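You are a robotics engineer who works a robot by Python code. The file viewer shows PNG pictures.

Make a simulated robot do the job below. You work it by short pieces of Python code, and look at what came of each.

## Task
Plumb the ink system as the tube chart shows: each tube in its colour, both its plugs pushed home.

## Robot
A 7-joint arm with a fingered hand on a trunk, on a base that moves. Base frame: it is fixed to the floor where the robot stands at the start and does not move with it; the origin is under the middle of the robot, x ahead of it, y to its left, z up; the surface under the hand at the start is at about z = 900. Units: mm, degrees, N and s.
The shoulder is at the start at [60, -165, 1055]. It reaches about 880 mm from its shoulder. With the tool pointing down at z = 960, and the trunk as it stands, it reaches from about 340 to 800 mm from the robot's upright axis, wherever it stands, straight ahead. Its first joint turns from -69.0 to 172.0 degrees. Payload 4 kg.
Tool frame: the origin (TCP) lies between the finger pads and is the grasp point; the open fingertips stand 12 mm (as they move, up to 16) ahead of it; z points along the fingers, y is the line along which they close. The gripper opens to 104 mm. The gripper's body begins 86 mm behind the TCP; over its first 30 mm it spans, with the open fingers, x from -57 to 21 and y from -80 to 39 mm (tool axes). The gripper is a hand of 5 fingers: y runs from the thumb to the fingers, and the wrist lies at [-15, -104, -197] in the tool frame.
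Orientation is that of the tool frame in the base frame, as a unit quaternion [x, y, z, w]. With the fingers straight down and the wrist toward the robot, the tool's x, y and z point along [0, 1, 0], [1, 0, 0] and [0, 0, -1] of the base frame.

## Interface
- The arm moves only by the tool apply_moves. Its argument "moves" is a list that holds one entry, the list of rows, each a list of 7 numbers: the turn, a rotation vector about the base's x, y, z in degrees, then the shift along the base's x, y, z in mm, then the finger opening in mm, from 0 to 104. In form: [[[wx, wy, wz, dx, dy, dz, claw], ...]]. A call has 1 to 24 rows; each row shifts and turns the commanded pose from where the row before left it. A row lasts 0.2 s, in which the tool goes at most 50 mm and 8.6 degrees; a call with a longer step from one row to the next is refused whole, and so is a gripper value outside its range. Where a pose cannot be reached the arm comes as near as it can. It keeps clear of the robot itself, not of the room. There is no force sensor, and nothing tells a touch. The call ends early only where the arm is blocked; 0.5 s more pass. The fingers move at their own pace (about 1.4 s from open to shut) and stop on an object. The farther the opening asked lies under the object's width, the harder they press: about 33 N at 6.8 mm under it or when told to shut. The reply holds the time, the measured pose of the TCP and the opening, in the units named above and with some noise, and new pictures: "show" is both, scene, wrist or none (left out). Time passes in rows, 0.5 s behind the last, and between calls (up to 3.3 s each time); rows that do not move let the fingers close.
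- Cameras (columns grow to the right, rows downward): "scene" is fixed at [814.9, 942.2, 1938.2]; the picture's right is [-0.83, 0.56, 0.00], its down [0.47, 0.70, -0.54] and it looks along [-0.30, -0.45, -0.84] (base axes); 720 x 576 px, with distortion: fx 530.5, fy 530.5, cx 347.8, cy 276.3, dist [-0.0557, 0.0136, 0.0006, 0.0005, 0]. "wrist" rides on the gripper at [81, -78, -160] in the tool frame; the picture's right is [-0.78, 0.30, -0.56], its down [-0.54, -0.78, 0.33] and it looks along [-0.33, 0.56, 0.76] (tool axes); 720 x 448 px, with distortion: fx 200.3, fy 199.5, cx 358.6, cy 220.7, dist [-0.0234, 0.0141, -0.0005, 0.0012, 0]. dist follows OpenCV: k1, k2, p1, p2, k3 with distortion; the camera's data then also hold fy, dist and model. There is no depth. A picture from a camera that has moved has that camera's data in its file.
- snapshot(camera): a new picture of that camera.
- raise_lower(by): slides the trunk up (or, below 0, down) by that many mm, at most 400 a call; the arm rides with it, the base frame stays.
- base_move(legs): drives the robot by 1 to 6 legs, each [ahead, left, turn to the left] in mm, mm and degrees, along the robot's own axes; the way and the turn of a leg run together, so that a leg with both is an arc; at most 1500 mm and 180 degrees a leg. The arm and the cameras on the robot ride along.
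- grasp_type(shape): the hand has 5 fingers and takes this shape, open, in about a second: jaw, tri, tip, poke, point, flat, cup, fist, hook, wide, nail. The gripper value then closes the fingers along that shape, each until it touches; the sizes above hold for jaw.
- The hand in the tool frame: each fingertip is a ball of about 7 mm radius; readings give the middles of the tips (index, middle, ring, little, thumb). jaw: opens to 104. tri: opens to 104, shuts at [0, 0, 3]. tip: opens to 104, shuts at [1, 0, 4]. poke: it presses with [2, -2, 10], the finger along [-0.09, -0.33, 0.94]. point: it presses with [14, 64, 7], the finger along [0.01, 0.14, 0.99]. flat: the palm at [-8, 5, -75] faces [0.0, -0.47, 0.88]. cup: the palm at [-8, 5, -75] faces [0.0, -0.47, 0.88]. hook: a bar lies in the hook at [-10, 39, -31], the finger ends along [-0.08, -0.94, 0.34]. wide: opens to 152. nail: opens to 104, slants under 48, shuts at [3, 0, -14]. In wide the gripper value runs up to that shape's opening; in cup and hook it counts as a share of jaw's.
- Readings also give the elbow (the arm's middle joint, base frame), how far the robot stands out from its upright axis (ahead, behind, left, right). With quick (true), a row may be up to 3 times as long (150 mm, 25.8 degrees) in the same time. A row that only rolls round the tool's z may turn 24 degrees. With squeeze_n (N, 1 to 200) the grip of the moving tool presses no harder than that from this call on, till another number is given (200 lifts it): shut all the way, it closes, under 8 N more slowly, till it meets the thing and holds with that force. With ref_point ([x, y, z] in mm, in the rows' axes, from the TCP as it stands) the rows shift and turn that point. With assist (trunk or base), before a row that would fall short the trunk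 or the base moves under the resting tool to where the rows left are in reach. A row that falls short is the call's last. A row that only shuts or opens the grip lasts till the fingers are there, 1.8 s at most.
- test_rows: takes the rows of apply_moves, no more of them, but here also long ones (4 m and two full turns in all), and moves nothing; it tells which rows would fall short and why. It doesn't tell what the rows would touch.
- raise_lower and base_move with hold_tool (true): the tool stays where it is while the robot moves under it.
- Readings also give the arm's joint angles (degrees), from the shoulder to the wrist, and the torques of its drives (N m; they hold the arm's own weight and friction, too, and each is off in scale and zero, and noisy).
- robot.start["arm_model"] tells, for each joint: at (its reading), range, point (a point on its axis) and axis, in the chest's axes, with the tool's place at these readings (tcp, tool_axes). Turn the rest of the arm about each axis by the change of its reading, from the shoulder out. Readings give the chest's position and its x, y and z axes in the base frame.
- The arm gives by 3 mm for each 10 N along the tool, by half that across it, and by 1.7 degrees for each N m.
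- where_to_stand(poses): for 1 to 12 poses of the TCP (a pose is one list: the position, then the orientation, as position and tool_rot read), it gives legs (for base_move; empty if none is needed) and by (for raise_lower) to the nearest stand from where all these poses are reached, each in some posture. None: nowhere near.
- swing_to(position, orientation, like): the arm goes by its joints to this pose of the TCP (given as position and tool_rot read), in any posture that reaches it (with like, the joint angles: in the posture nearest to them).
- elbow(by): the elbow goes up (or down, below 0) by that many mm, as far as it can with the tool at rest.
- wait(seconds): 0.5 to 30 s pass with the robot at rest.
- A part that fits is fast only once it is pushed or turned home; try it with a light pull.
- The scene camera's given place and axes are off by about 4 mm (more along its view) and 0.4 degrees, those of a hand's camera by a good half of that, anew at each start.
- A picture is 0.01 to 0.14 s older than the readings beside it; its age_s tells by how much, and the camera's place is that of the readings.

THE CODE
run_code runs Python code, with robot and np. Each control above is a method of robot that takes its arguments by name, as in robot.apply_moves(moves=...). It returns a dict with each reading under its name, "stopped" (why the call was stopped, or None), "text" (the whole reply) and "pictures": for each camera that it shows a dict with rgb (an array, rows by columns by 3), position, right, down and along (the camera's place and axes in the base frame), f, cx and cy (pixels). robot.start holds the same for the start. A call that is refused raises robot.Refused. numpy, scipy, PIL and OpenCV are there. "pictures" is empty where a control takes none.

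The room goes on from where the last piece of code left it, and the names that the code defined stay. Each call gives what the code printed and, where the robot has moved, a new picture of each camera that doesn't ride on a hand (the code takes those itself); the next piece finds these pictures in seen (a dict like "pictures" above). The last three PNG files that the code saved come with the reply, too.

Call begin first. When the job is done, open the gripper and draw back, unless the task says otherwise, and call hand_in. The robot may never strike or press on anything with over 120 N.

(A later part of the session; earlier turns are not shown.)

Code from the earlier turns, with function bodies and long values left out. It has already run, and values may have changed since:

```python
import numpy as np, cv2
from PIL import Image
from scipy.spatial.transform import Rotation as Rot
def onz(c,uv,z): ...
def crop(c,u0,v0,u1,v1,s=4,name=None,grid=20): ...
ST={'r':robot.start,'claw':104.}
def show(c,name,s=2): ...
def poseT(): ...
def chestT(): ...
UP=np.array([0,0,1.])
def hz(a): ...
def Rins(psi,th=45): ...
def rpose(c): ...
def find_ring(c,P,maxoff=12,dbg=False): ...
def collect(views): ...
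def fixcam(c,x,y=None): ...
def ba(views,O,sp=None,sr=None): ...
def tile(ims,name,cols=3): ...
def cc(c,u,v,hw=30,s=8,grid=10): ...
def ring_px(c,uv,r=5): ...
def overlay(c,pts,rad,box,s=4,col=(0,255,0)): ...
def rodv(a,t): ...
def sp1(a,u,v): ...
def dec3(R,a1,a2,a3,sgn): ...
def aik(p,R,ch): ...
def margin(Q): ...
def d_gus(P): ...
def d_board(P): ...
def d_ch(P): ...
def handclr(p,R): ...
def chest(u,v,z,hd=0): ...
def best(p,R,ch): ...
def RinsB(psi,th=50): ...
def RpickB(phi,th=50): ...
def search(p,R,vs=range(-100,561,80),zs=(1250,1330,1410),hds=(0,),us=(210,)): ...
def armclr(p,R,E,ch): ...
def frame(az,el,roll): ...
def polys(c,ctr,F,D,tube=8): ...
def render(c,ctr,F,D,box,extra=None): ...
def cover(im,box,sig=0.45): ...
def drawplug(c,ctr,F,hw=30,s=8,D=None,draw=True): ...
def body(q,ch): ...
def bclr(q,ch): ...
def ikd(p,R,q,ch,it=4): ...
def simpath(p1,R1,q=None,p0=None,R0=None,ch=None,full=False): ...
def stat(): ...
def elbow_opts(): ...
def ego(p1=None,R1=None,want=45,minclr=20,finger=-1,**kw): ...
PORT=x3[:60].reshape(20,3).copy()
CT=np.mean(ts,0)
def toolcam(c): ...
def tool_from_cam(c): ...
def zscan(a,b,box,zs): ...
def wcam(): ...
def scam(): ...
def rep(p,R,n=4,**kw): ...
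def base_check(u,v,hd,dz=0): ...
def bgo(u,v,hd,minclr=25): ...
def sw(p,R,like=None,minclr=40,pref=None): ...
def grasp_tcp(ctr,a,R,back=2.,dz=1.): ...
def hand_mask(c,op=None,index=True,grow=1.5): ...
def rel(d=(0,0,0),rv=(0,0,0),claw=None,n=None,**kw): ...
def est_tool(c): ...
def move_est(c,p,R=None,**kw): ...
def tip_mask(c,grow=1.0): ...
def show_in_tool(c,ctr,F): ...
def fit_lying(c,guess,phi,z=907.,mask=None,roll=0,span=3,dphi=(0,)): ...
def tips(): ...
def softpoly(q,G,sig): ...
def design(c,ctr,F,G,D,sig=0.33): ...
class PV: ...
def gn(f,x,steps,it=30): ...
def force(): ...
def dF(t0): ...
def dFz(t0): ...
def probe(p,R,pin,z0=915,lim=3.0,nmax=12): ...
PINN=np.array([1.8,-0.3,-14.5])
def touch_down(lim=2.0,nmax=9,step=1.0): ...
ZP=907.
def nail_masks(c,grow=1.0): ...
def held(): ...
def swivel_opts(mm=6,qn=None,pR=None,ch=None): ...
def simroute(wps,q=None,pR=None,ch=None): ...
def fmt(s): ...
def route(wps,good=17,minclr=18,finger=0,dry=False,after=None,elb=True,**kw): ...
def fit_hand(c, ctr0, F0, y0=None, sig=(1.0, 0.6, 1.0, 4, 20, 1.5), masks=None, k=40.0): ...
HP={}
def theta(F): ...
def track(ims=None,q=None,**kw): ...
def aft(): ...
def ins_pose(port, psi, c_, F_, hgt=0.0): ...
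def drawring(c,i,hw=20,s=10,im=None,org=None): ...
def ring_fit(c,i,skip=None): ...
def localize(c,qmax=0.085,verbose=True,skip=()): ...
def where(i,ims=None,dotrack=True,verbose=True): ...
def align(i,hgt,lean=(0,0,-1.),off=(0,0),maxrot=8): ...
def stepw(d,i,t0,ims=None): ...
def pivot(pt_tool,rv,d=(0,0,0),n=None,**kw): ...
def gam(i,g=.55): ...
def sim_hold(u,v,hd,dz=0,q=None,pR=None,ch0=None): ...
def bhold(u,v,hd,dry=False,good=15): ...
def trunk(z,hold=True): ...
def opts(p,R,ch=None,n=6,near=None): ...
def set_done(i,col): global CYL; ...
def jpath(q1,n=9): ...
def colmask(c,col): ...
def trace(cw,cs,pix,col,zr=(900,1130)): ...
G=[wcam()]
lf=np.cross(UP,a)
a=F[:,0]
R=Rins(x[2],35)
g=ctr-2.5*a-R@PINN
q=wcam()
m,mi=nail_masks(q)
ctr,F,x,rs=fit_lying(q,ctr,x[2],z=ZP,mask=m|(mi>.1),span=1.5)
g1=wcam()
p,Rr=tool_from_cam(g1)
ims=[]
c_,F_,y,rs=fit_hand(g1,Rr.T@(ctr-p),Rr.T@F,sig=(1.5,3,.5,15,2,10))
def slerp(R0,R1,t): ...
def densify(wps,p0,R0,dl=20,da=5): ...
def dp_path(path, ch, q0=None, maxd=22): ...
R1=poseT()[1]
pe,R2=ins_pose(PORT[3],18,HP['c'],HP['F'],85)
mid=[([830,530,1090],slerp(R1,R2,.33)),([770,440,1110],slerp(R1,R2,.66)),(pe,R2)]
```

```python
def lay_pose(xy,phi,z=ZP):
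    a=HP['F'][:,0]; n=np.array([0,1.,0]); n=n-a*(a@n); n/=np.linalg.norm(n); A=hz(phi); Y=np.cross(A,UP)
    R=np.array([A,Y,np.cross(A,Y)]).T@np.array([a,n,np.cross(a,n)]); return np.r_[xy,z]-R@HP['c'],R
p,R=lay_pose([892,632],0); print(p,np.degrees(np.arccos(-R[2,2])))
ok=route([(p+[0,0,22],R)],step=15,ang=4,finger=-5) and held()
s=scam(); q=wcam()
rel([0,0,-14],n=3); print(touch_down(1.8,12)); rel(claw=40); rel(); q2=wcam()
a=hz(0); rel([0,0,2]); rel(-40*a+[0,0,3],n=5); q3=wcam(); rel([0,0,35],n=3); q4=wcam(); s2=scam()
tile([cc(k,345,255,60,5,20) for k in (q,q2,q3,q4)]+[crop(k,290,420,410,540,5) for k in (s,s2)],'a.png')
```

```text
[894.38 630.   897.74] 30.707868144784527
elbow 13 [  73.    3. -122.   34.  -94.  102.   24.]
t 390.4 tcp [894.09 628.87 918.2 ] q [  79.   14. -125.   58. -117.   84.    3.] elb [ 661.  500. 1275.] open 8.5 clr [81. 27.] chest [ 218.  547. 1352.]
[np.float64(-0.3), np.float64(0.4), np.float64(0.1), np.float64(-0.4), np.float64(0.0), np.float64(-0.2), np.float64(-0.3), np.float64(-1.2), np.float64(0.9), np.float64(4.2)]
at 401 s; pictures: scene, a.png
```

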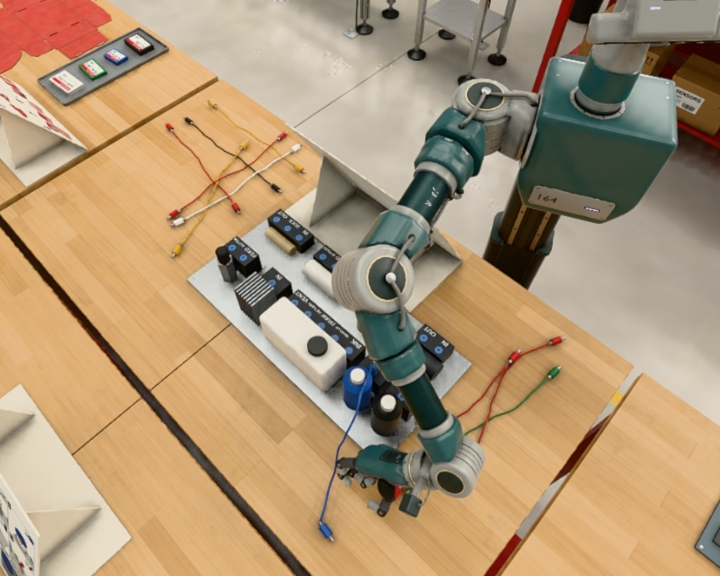

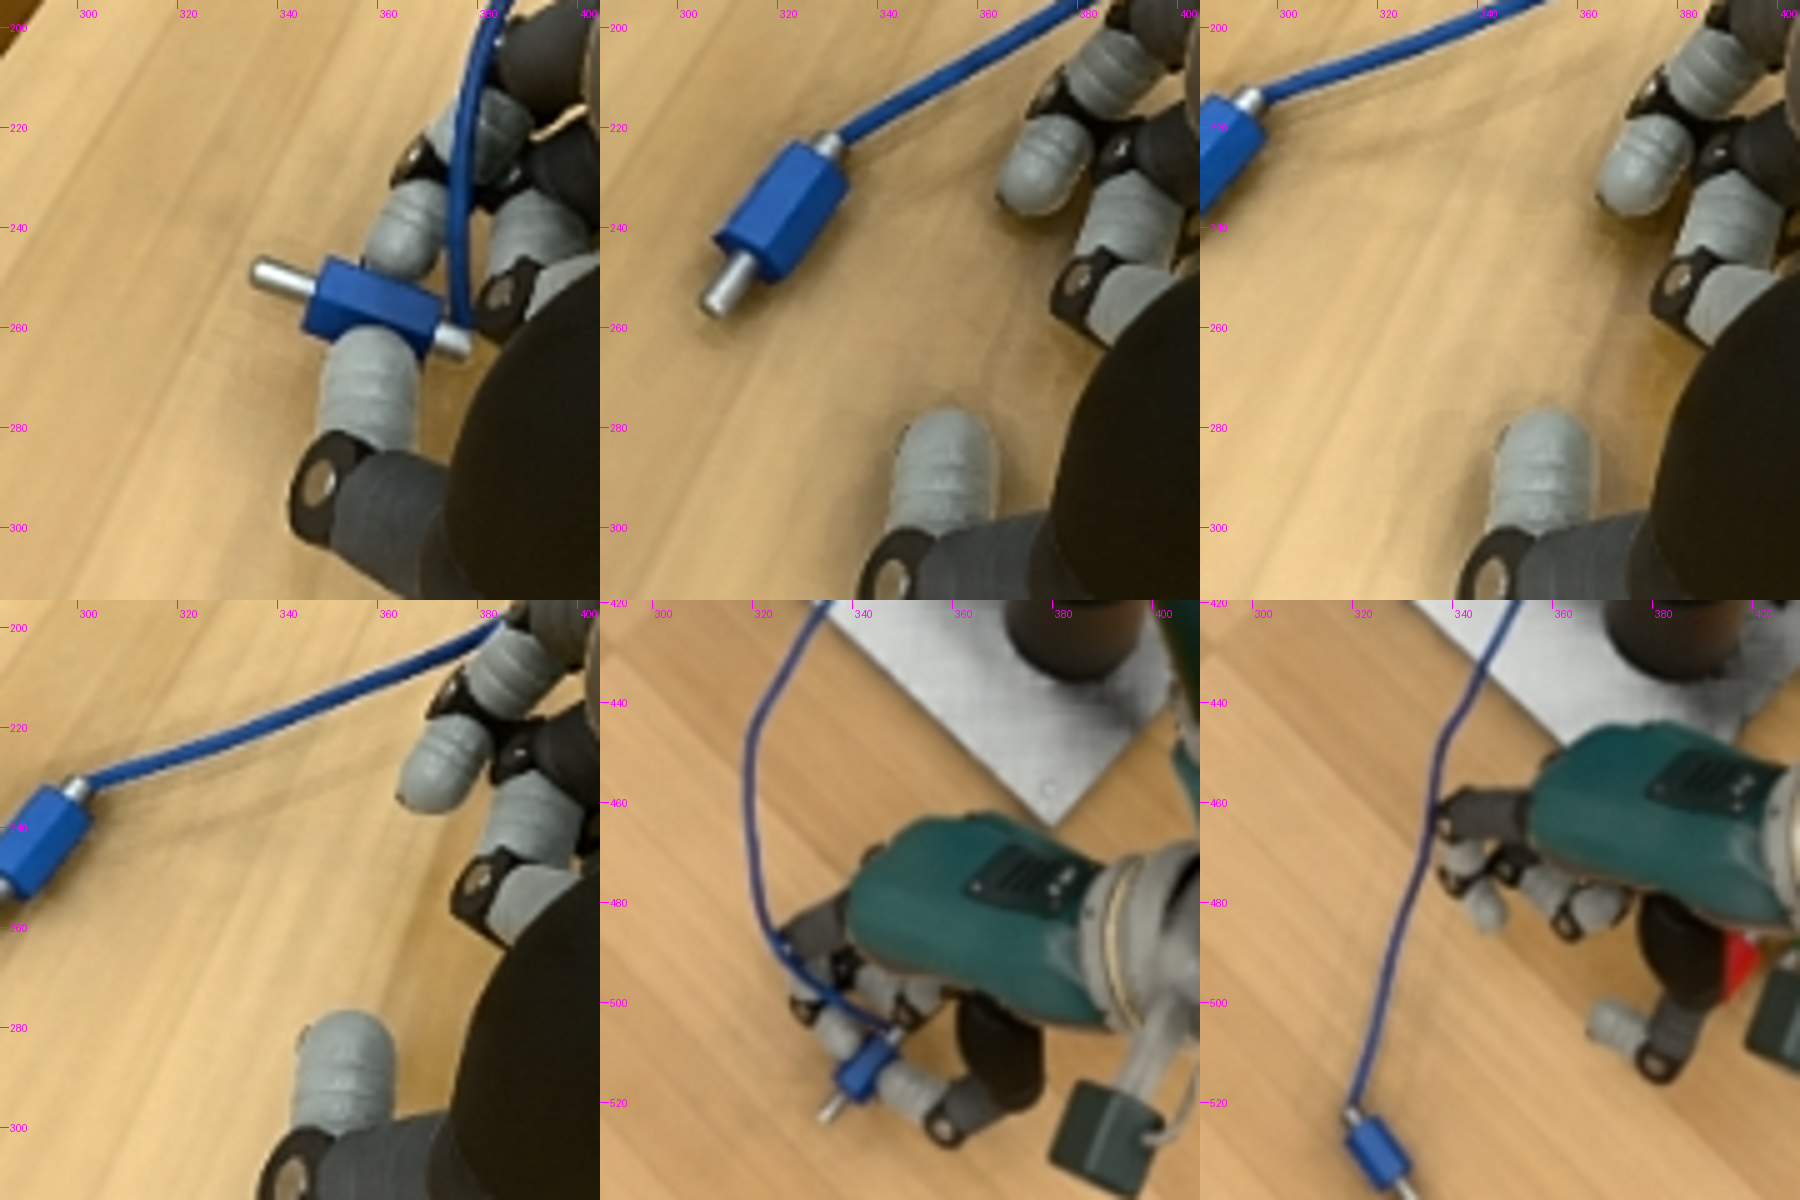

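```python
s=scam(); ctr,F,x,rs=fit_lying(s,onz(s,[325,530],ZP),70,z=ZP,span=3,dphi=(-8,0,8)); print(x,rs)
ctr,F,x,rs=fit_lying(q4,ctr,x[2],z=ZP,span=3); print(x,rs)
R=Rins(x[2],35); g=ctr-2.5*F[:,0]-R@PINN
rep(g,R,3,hds=(0,25,35),vs=range(200,561,60),zs=(1250,1300,1350,1410)); opts(g,R)
route([([850,640,1080],poseT()[1]),([890,630,1080],Rins(35,35)),(g+[0,0,150],R),(g,R)],dry=True)
```

```text
[931.85 624.35  80.98   0.39] 6.583641994011405
[930.66 626.14  81.95  -0.27] 8.243831135653169
hand clr board 2.0 chart 344.0
  s 21 (210, 440, 1300, 35) [  81.   43. -123.   73.   20.  -27.  148.] [ 687.  305. 1249.] clr 41
  s 21 (210, 500, 1300, 35) [  81.   52. -124.   78.   14.  -25.  150.] [ 679.  316. 1255.] clr 41
  s 21 (210, 380, 1300, 35) [  80.   34. -121.   65.   27.  -28.  144.] [ 686.  296. 1239.] clr 40
   [  70.   42. -114.   68.    9.  -19.  146.] [ 654.  333. 1254.] marg 26.0 clr 38.0
   [  66.   43. -107.   68.   14.  -20.  136.] [ 646.  325. 1240.] marg 36.0 clr 36.0
   [  74.   41. -122.   68.    4.  -19.  156.] [ 660.  343. 1267.] marg 16.0 clr 40.0
   [ 62.  44. -98.  68.  18. -21. 126.] [ 639.  318. 1226.] marg 46.0 clr 34.0
   [ 57.  44. -90.  68.  21. -22. 117.] [ 630.  313. 1211.] marg 55.0 clr 32.0
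   [ 53.  44. -82.  68.  24. -24. 109.] [ 621.  310. 1196.] marg 63.0 clr 29.0
-45 q[  59.   44.  -93.   68. -160.   22.  -59.] clr 40 fing -0 marg 4 j6 22 err 0.1 score 5.2
at 401 s; pictures: none, as the robot has not moved
```

```python
ok=route([([850,660,1010],poseT()[1]),([870,660,1110],Rins(10,30))])
Rg=Rins(82,35); g=ctr-2.5*F[:,0]-Rg@PINN
opts(g+[0,0,200],Rg); 
Q,E=aik(g+[0,0,200],Rg,chestT()); k=np.argmin(np.linalg.norm(Q-[80,48,-95,75,20,-40,135],axis=1)); jpath(Q[k])
```

```text
t 402.8 tcp [ 870.03  662.16 1108.9 ] q [ 100.   22. -119.   83. -112.   97.   -4.] elb [ 676.  457. 1398.] open 41.1 clr [141. 141.] chest [ 218.  547. 1352.]
   [ 78.  57. -91.  91.  47. -40. 100.] [ 636.  259. 1309.] marg 53.0 clr 117.0
   [ 71.  57. -80.  91.  46. -44.  95.] [ 631.  258. 1286.] marg 53.0 clr 107.0
   [  86.   57. -102.   91.   47.  -37.  104.] [ 640.  263. 1331.] marg 45.0 clr 123.0
   [ 63.  56. -70.  91.  45. -47.  91.] [ 626.  259. 1264.] marg 53.0 clr 97.0
   [ 57.  54. -60.  91.  44. -50.  87.] [ 620.  263. 1242.] marg 53.0 clr 85.0
   [  93.   55. -112.   91.   47.  -34.  110.] [ 644.  269. 1353.] marg 35.0 clr 129.0
    [ 868.  664. 1111.] [141. 141.]
    [ 816.  697. 1057.] [138. 101.]
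    [ 772.  744. 1048.] [135. 103.]
    [ 756.  787. 1073.] [133. 163.]
    [ 778.  811. 1113.] [130. 204.]
    [ 827.  805. 1144.] [128. 220.]
    [ 884.  766. 1153.] [126. 223.]
    [ 925.  703. 1133.] [124. 214.]
    [ 932.  630. 1094.] [123. 191.]
at 403 s; pictures: scene
```

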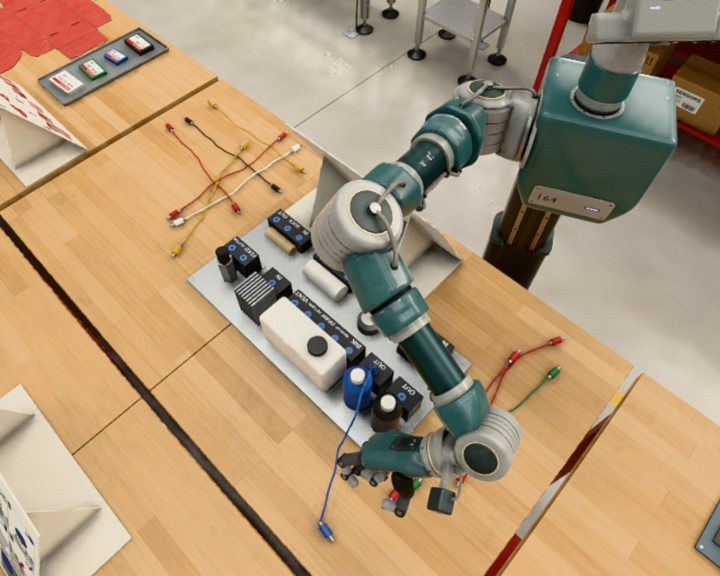

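```python
def look_pose(xy,phi,tilt=35,hgt=28,z=None):
    R=Rins(phi,tilt); z=ZP if z is None else z; g=np.r_[xy[:2],z]-2.5*hz(phi)-R@PINN
    d=R@(CT-PINN); return g+d/d[2]*hgt*np.array([1,1,1.]),R
def fitw(c,ctr,phi,z=None,**kw):
    m,mi=nail_masks(c); return fit_lying(c,ctr,phi,z=ZP if z is None else z,mask=m|(mi>.1),**kw)
def pick(ctr,phi,tilt=35,sq=10,z=None,back=2.5,op=26,stop=False,span=4.5):
    ims=[]; z=ZP if z is None else z
    c=wcam(); ctr,F,x,rs=fitw(c,ctr,phi,z,span=span,dphi=(-6,0,6)); print('fit1',x,round(rs,1)); ims.append(drawplug(c,ctr,F,36,7))
    R=Rins(x[2],tilt); g=ctr-back*F[:,0]-R@PINN
    move_est(c,g+[0,0,22],R,claw=op); rel(); move_est(wcam(),g+[0,0,9],R); c=wcam()
    ctr,F,x,rs=fitw(c,ctr,x[2],z,span=3,dphi=(-6,0,6)); print('fit2',x,round(rs,1)); ims.append(drawplug(c,ctr,F,36,7))
    if stop or rs>14: tile(ims,'pk.png'); HP['last']=(ctr,x[2]); return False
    R=Rins(x[2],tilt); g=ctr-back*F[:,0]-R@PINN
    move_est(c,g+[0,0,7.5],R); rel([0,0,-1.5]); L=touch_down(2.0,8); c=wcam(); p,Rr=est_tool(c); print('touch',np.array(L),'pin',p+Rr@PINN)
    ctr,F,x,rs=fitw(c,ctr,x[2],z,span=1.5); p,Rr=tool_from_cam(c); c0,F0=Rr.T@(ctr-p),Rr.T@F; print('fit3',x,round(rs,1),'in tool',c0)
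    rel(claw=0,squeeze_n=sq); rel(n=2); print(tips()); g1=wcam()
    ft=np.array(ST['r']['fingertips']); c0[1]=(ft[0,1]+ft[4,1])/2
    c_,F_,y,rs=fit_hand(g1,c0,F0,sig=(1.5,.7,1.0,15,3,8)); print('closed',c_,F_[:,0],'theta',round(theta(F_),1),y,round(rs,1)); ims.append(drawplug(toolcam(g1),c_,F_,36,7))
    HP.update(c0=c_,F0=F_,y=None,g1=g1)
    rel([0,0,12],n=3); print(tips()); q=track(); ims.append(drawplug(toolcam(q),HP['c'],HP['F'],36,7)); tile(ims,'pk.png',4)
    return held()
ok=sw(g+[0,0,200],Rg,[86,57,-102,91,47,-37,104])
ok=ok and bhold(210,450,30) and trunk(1330)
pl,Rl=look_pose(ctr,82); 
ok=ok and route([(pl+[0,0,60],Rl),(pl,Rl)],finger=-3)
q=wcam(); show(q,'w.png')
```

```text
swing to [  86.   57. -102.   91.   47.  -37.  104.] clr [123.  91.]
t 407.2 tcp [ 931.62  630.61 1094.6 ] q [ 83.  57. -97.  92.  48. -40. 102.] elb [ 635.  261. 1321.] open 41.1 clr [117. 189.] chest [ 218.  545. 1348.]
base [207.9 453.   29.9] tool moved [ 1.91 -0.62 -0.5 ]
t 410.6 tcp [ 933.54  629.99 1094.1 ] q [ 82.  50. -95.  87.  44. -45. 109.] elb [ 668.  240. 1312.] open 41.1 clr [113. 191.] chest [ 217.  450. 1346.]
t 413.5 tcp [915.04 630.13 921.7 ] q [ 64.  44. -93.  77.  22. -35. 123.] elb [ 659.  265. 1214.] open 41.1 clr [46. 29.] chest [ 216.  451. 1329.]
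at 414 s; pictures: scene, w.png
```

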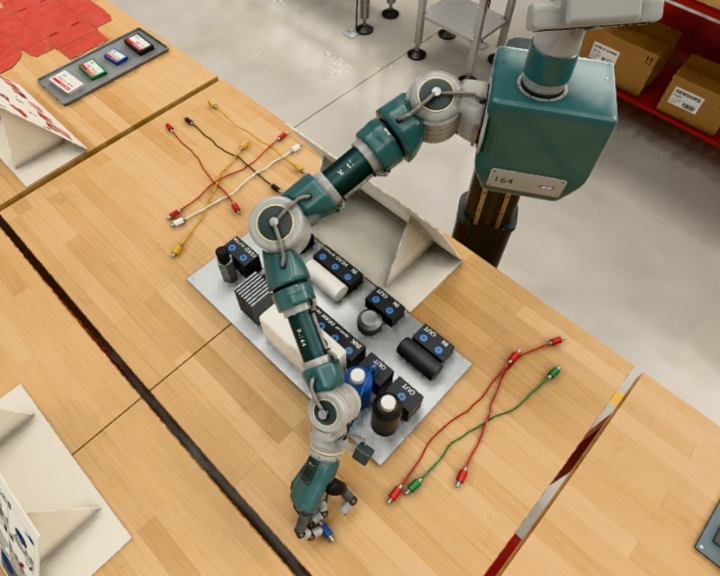

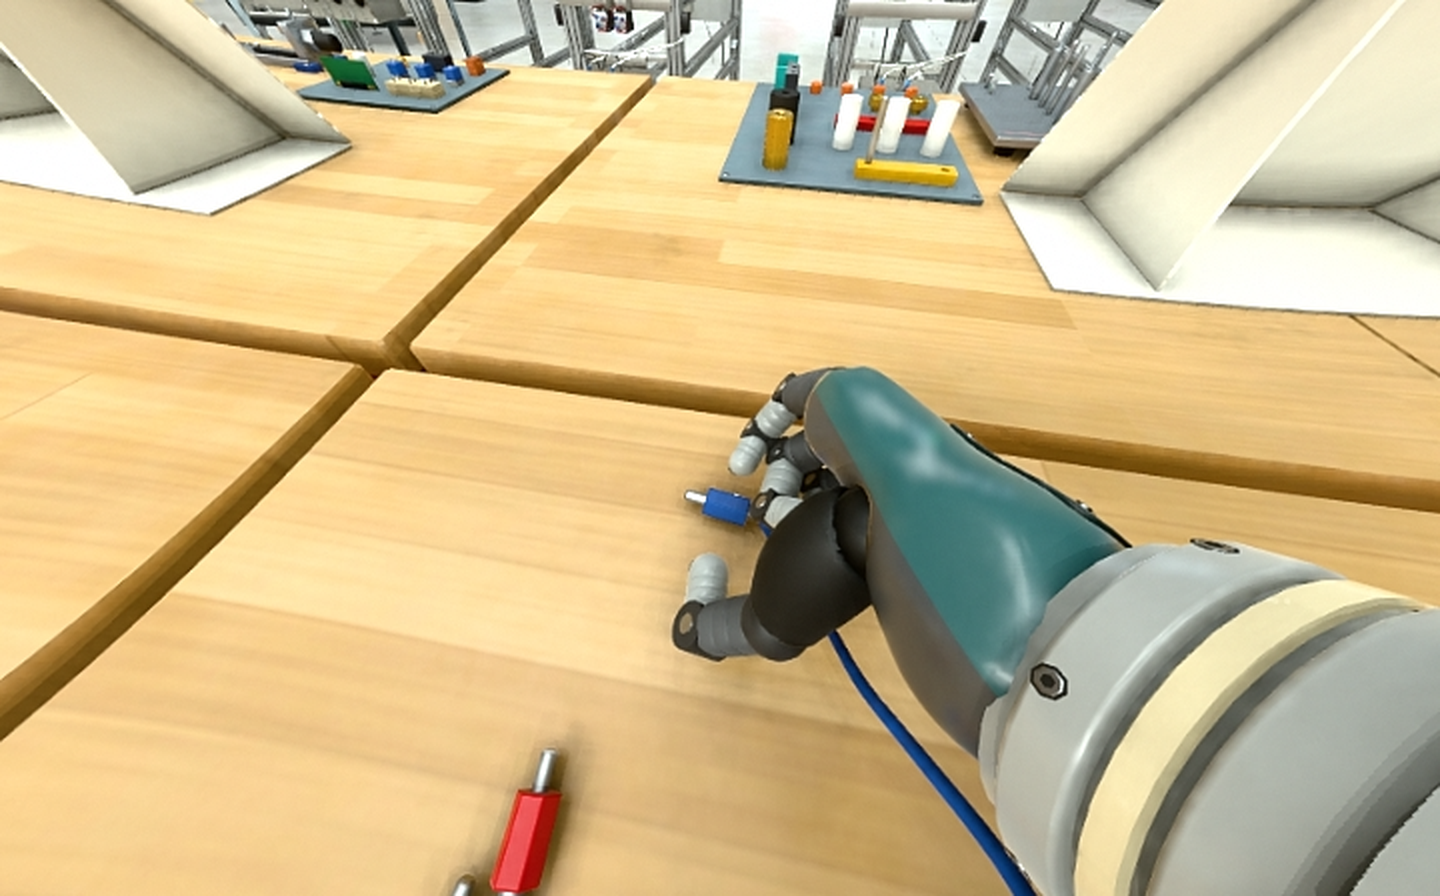

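```python
ok=pick(ctr,82); stat()
```

```text
fit1 [929.1  626.18  82.86  -7.42] 10.2
fit2 [929.26 626.31  81.82  -1.45] 9.5
touch [0.4 0.1 0.6 0.9 1.2 2.9] pin [927.65 624.49 909.26]
fit3 [930.95 625.57  83.7  -10.19] 12.3 in tool [  1.66   3.37 -11.85]
(9.4, [3.1, 11.0, -13.0], [2.6, -13.3, -14.6])
closed [  1.43  -0.44 -11.62] [ 0.85 -0.02  0.52] theta 58.7 [-0.07  0.71  0.32 10.26  4.01  0.46] 9.8
(9.5, [4.0, 10.9, -12.7], [2.6, -13.3, -14.6])
  in hand y [ 0.54  0.15  0.34  1.06  5.49 -0.72] theta 64.2 tip [21.52 -1.08 -1.49] res 9.6 open 9.5
t 423.7 tcp [929.47 630.57 906.8 ] q [ 63.  41. -93.  71.  22. -32. 123.] elb [ 655.  281. 1207.] open 9.5 clr [47. 13.] chest [ 217.  451. 1329.]
at 424 s; pictures: scene
```

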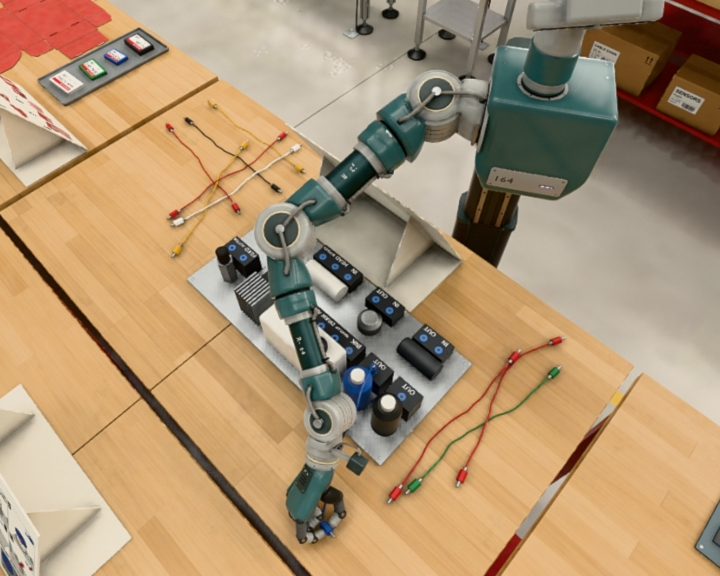

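```python
def tile(ims,name,cols=3):
    w=max(i.size[0] for i in ims);hh=max(i.size[1] for i in ims);cols=min(cols,len(ims));rows=(len(ims)+cols-1)//cols
    im=Image.new('RGB',(w*cols,hh*rows))
    for k,i in enumerate(ims): im.paste(i,((k%cols)*w,(k//cols)*hh))
    f=min(1,1900/max(im.size))
    if f<1: im=im.resize((int(im.size[0]*f),int(im.size[1]*f)),Image.LANCZOS)
    im.save(name)
R1=poseT()[1]; pe,R2=ins_pose(PORT[3],18,HP['c'],HP['F'],85); R2=RinsB(18,57)
wps=[([880,635,990],R1),([780,640,1080],slerp(R1,R2,.15)),([670,610,1110],slerp(R1,R2,.4)),([640,540,1110],slerp(R1,R2,.7))]
ims=[];SS_=[]
def aft():
    if not held(): return False
    SS_.append(scam())
s=route(wps,dry=True)
ok=s['clr']>25 and route(wps,after=aft,step=20,ang=5)
track(ims)
tile([crop(s,260,280,480,550,3) for s in SS_]+ims,'b.png',3)
```

```text
0 q[  82.   59. -103.  142.    8.  -74.   86.] clr 53 fing 40 marg 2 j6 37 err 10.7 score -100.0
ROUTE NOT OK 3 0 q[  83.   58. -103.  142.    9.  -75.   86.] clr 80 fing 96 marg 2 j6 75 err 10.2 score -100.0
  in hand y [ 0.4   0.51 -0.65 -2.99  7.36 -2.31] theta 66.0 tip [22.18 -1.33 -3.04] res 13.0 open 9.6
at 431 s; pictures: scene, b.png
```

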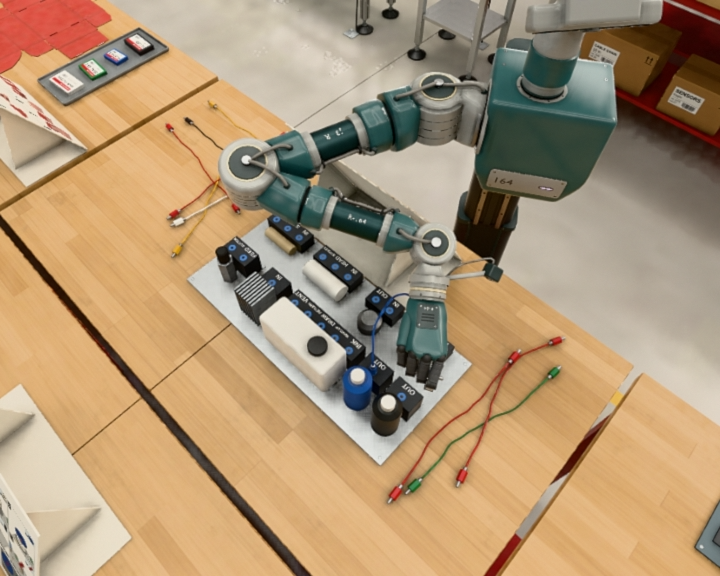

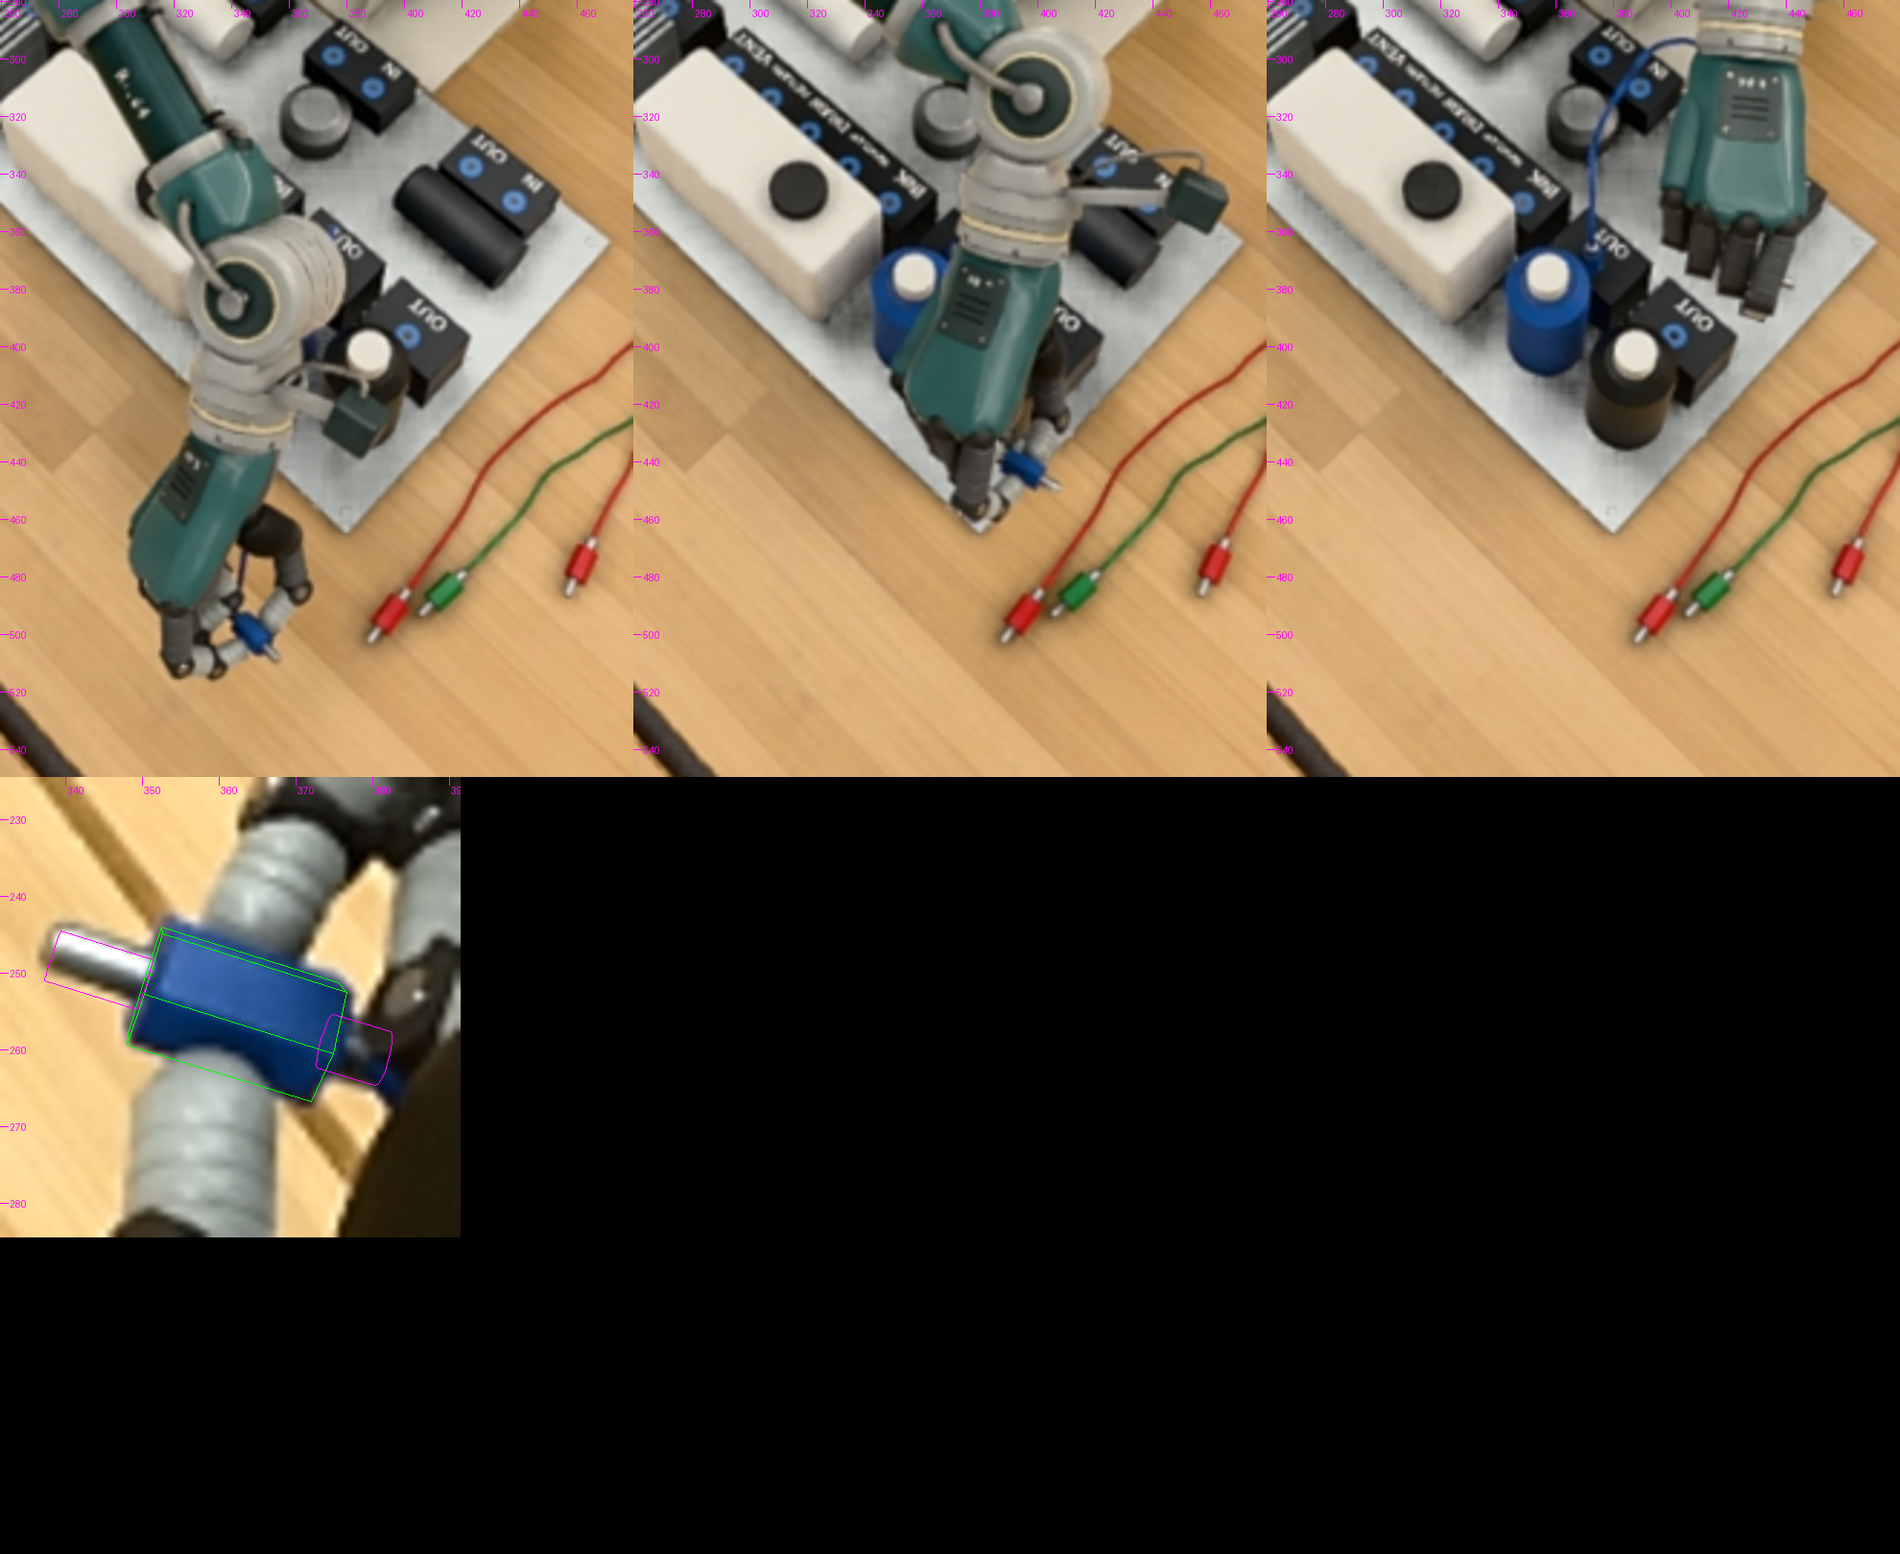

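```python
ok=trunk(1400) and bhold(210,250,25) and held()
SS_=[]; Rn=poseT()[1]
wps=[([690,600,1130],slerp(Rn,R2,.5)),([690,580,1140],R2)]
ok=ok and route(wps,after=aft,step=20,ang=5)
q=wcam(); show(q,'w.png')
tile([crop(s,280,230,500,450,4) for s in SS_],'b.png',2)
```

```text
base [211.8 245.8  25. ] tool moved [ 1.04 -2.27  1.7 ]
t 438.1 tcp [ 670.29  607.45 1112.5 ] q [  76.   14. -102.  103.    9.  -77.   96.] elb [ 658.  202. 1313.] open 9.6 clr [ 79. 100.] chest [ 218.  246. 1398.]
t 444.7 tcp [ 688.18  580.11 1139.5 ] q [ 101.   15. -128.  110.    3.  -49.   49.] elb [ 668.  195. 1455.] open 9.6 clr [ 72. 114.] chest [ 219.  246. 1399.]
at 445 s; pictures: scene, w.png, b.png
```

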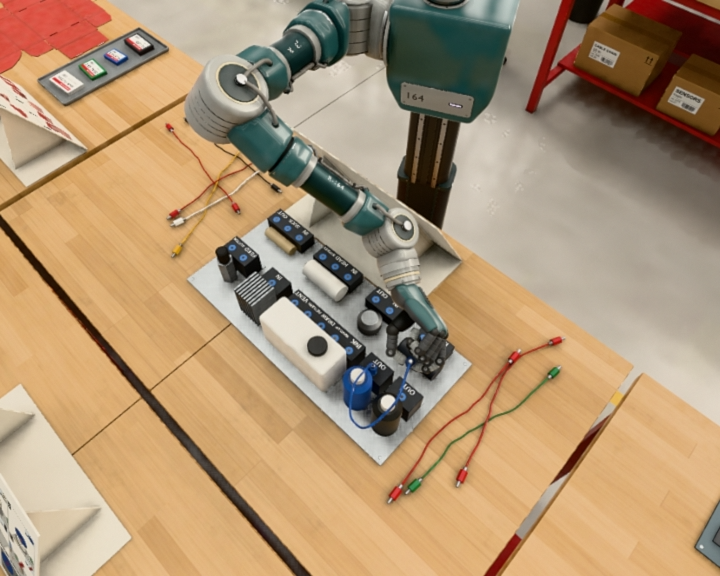

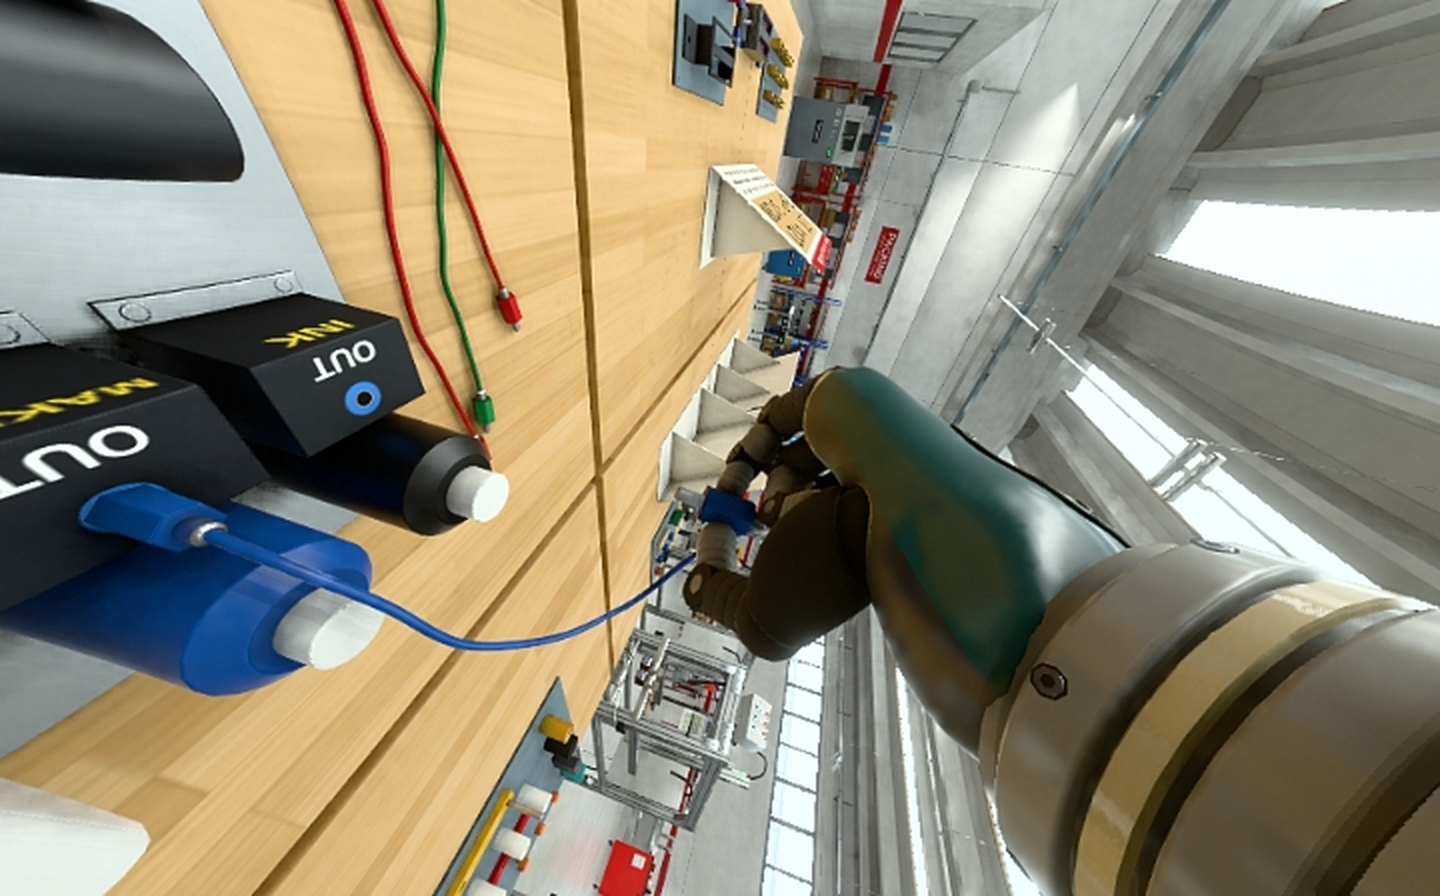

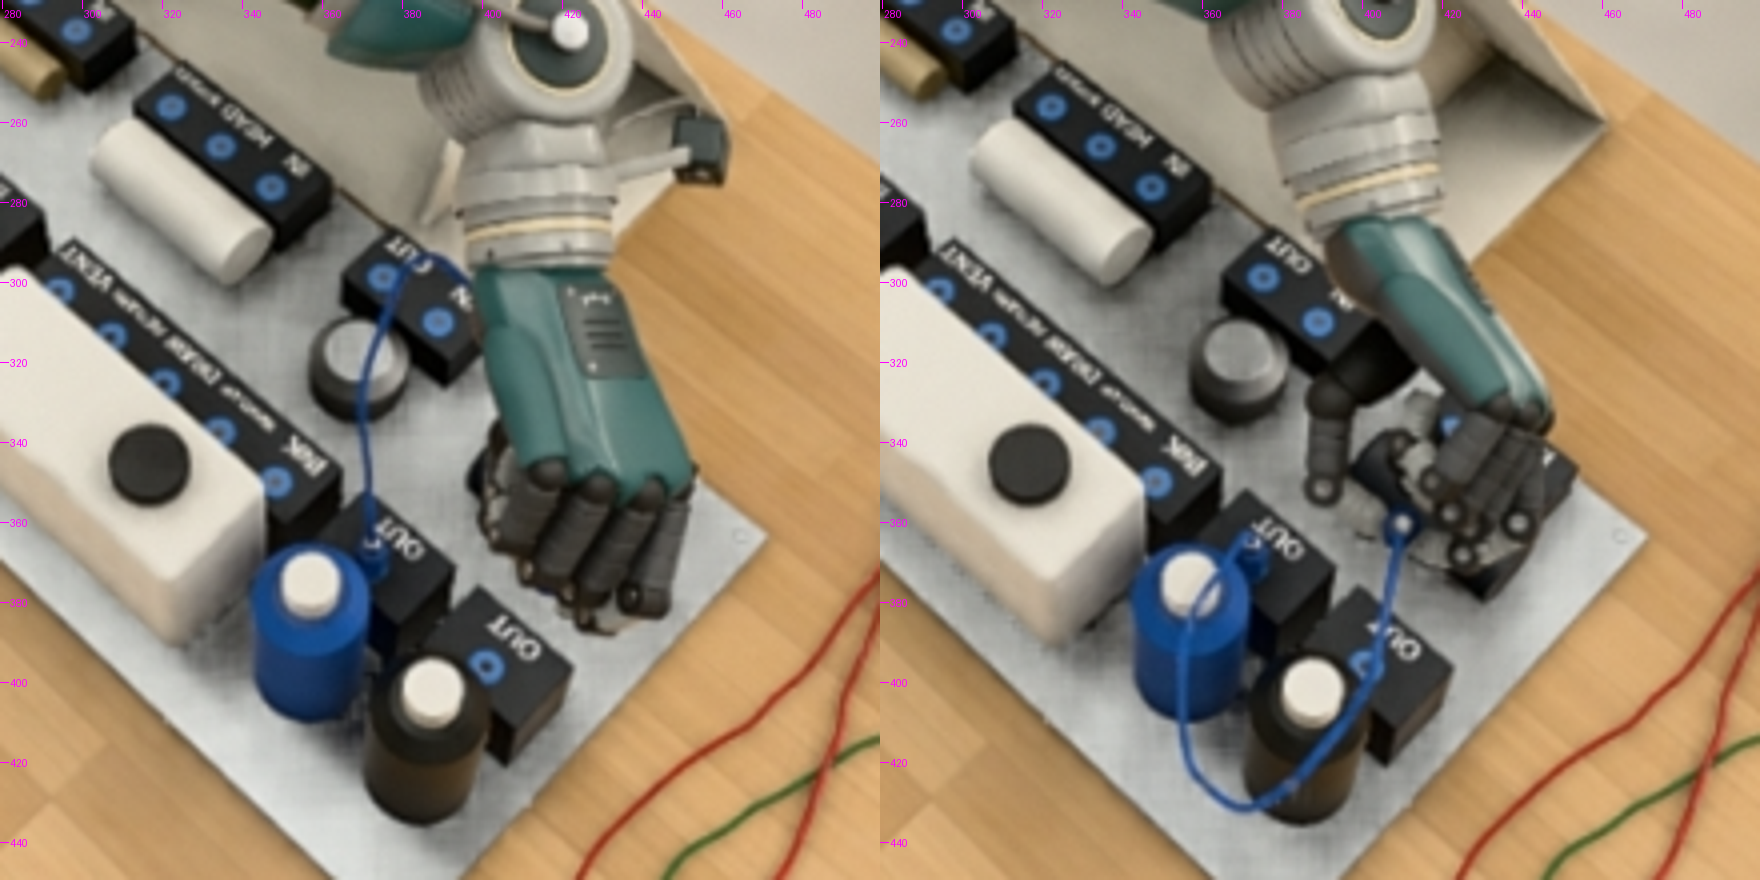

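```python
def ins_tool(i,psi,tilt,hgt):
    R=RinsB(psi,tilt); return PORT[i]+hgt*UP-R@HP['tip'],R
p,R=ins_tool(3,18,58,-11); rep(p,R,3,hds=(25,),vs=range(0,400,40),zs=(1410,)); print(handclr(p,R)[0].round())
SS_=[]; ims=[]
p,R=ins_tool(3,18,58,60)
ok=route([([665,500,1130],R2),(p+[0,0,30],R)],after=aft,step=20,ang=5)
ok=ok and bhold(210,160,25)
ok=ok and route([ins_tool(3,18,58,30)],step=15,finger=3)
where(3,ims); s=scam()
tile([crop(k,230,260,430,460,3) for k in SS_+[s]]+ims,'b.png',3)
```

```text
hand clr board 1.0 chart 90.0
  s 47 (210, 80, 1410, 25) [  53.   23. -100.   91.  -23.  -40.   24.] [ 611.  -43. 1215.] clr 92
  s 46 (210, 120, 1410, 25) [  53.   29. -102.   97.  -26.  -41.   27.] [ 615.  -38. 1224.] clr 92
  s 43 (210, 160, 1410, 25) [  53.   35. -104.  102.  -30.  -41.   30.] [ 616.  -32. 1234.] clr 92
[ 2.  2.  5. 15. 26. 24. 17. 24. 33. 29. 52. 45.  1. 19. 21. 32. 38. 47. 62. 84. 94. 33. 26. 66.]
elbow -69 [  94.   22. -115.  112.    9.  -50.   31.]
t 451.7 tcp [ 676.19  394.61 1073.  ] q [  80.   52. -123.  129.  -23.  -46.   34.] elb [ 641.  -20. 1344.] open 9.1 clr [68. 64.] chest [ 218.  244. 1392.]
base [212.1 157.6  24.7] tool moved [ 1.95  0.5  -0.1 ]
t 454.7 tcp [ 678.14  395.11 1072.9 ] q [  80.   37. -119.  120.  -14.  -51.   33.] elb [ 668.  -17. 1333.] open 9.0 clr [69. 63.] chest [ 217.  160. 1393.]
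t 456.8 tcp [ 678.11  394.5  1011.4 ] q [  70.   34. -118.  111.  -24.  -49.   37.] elb [ 655.  -12. 1289.] open 9.1 clr [71. 12.] chest [ 216.  160. 1399.]
  in hand y [  0.26   0.79  -1.29 -10.29  10.78  -0.23] theta 69.5 tip [22.94 -0.24 -4.87] res 10.5 open 9.1
  rings [2, 3, 4, 5, 10, 11, 12] corr [ 0.82  0.7   0.33  0.06 -0.01 -0.04] rms 0.33
  tip-port [-3.73  0.35 30.04] axis [-0.18 -0.09 -0.98]
at 457 s; pictures: scene, b.png
```

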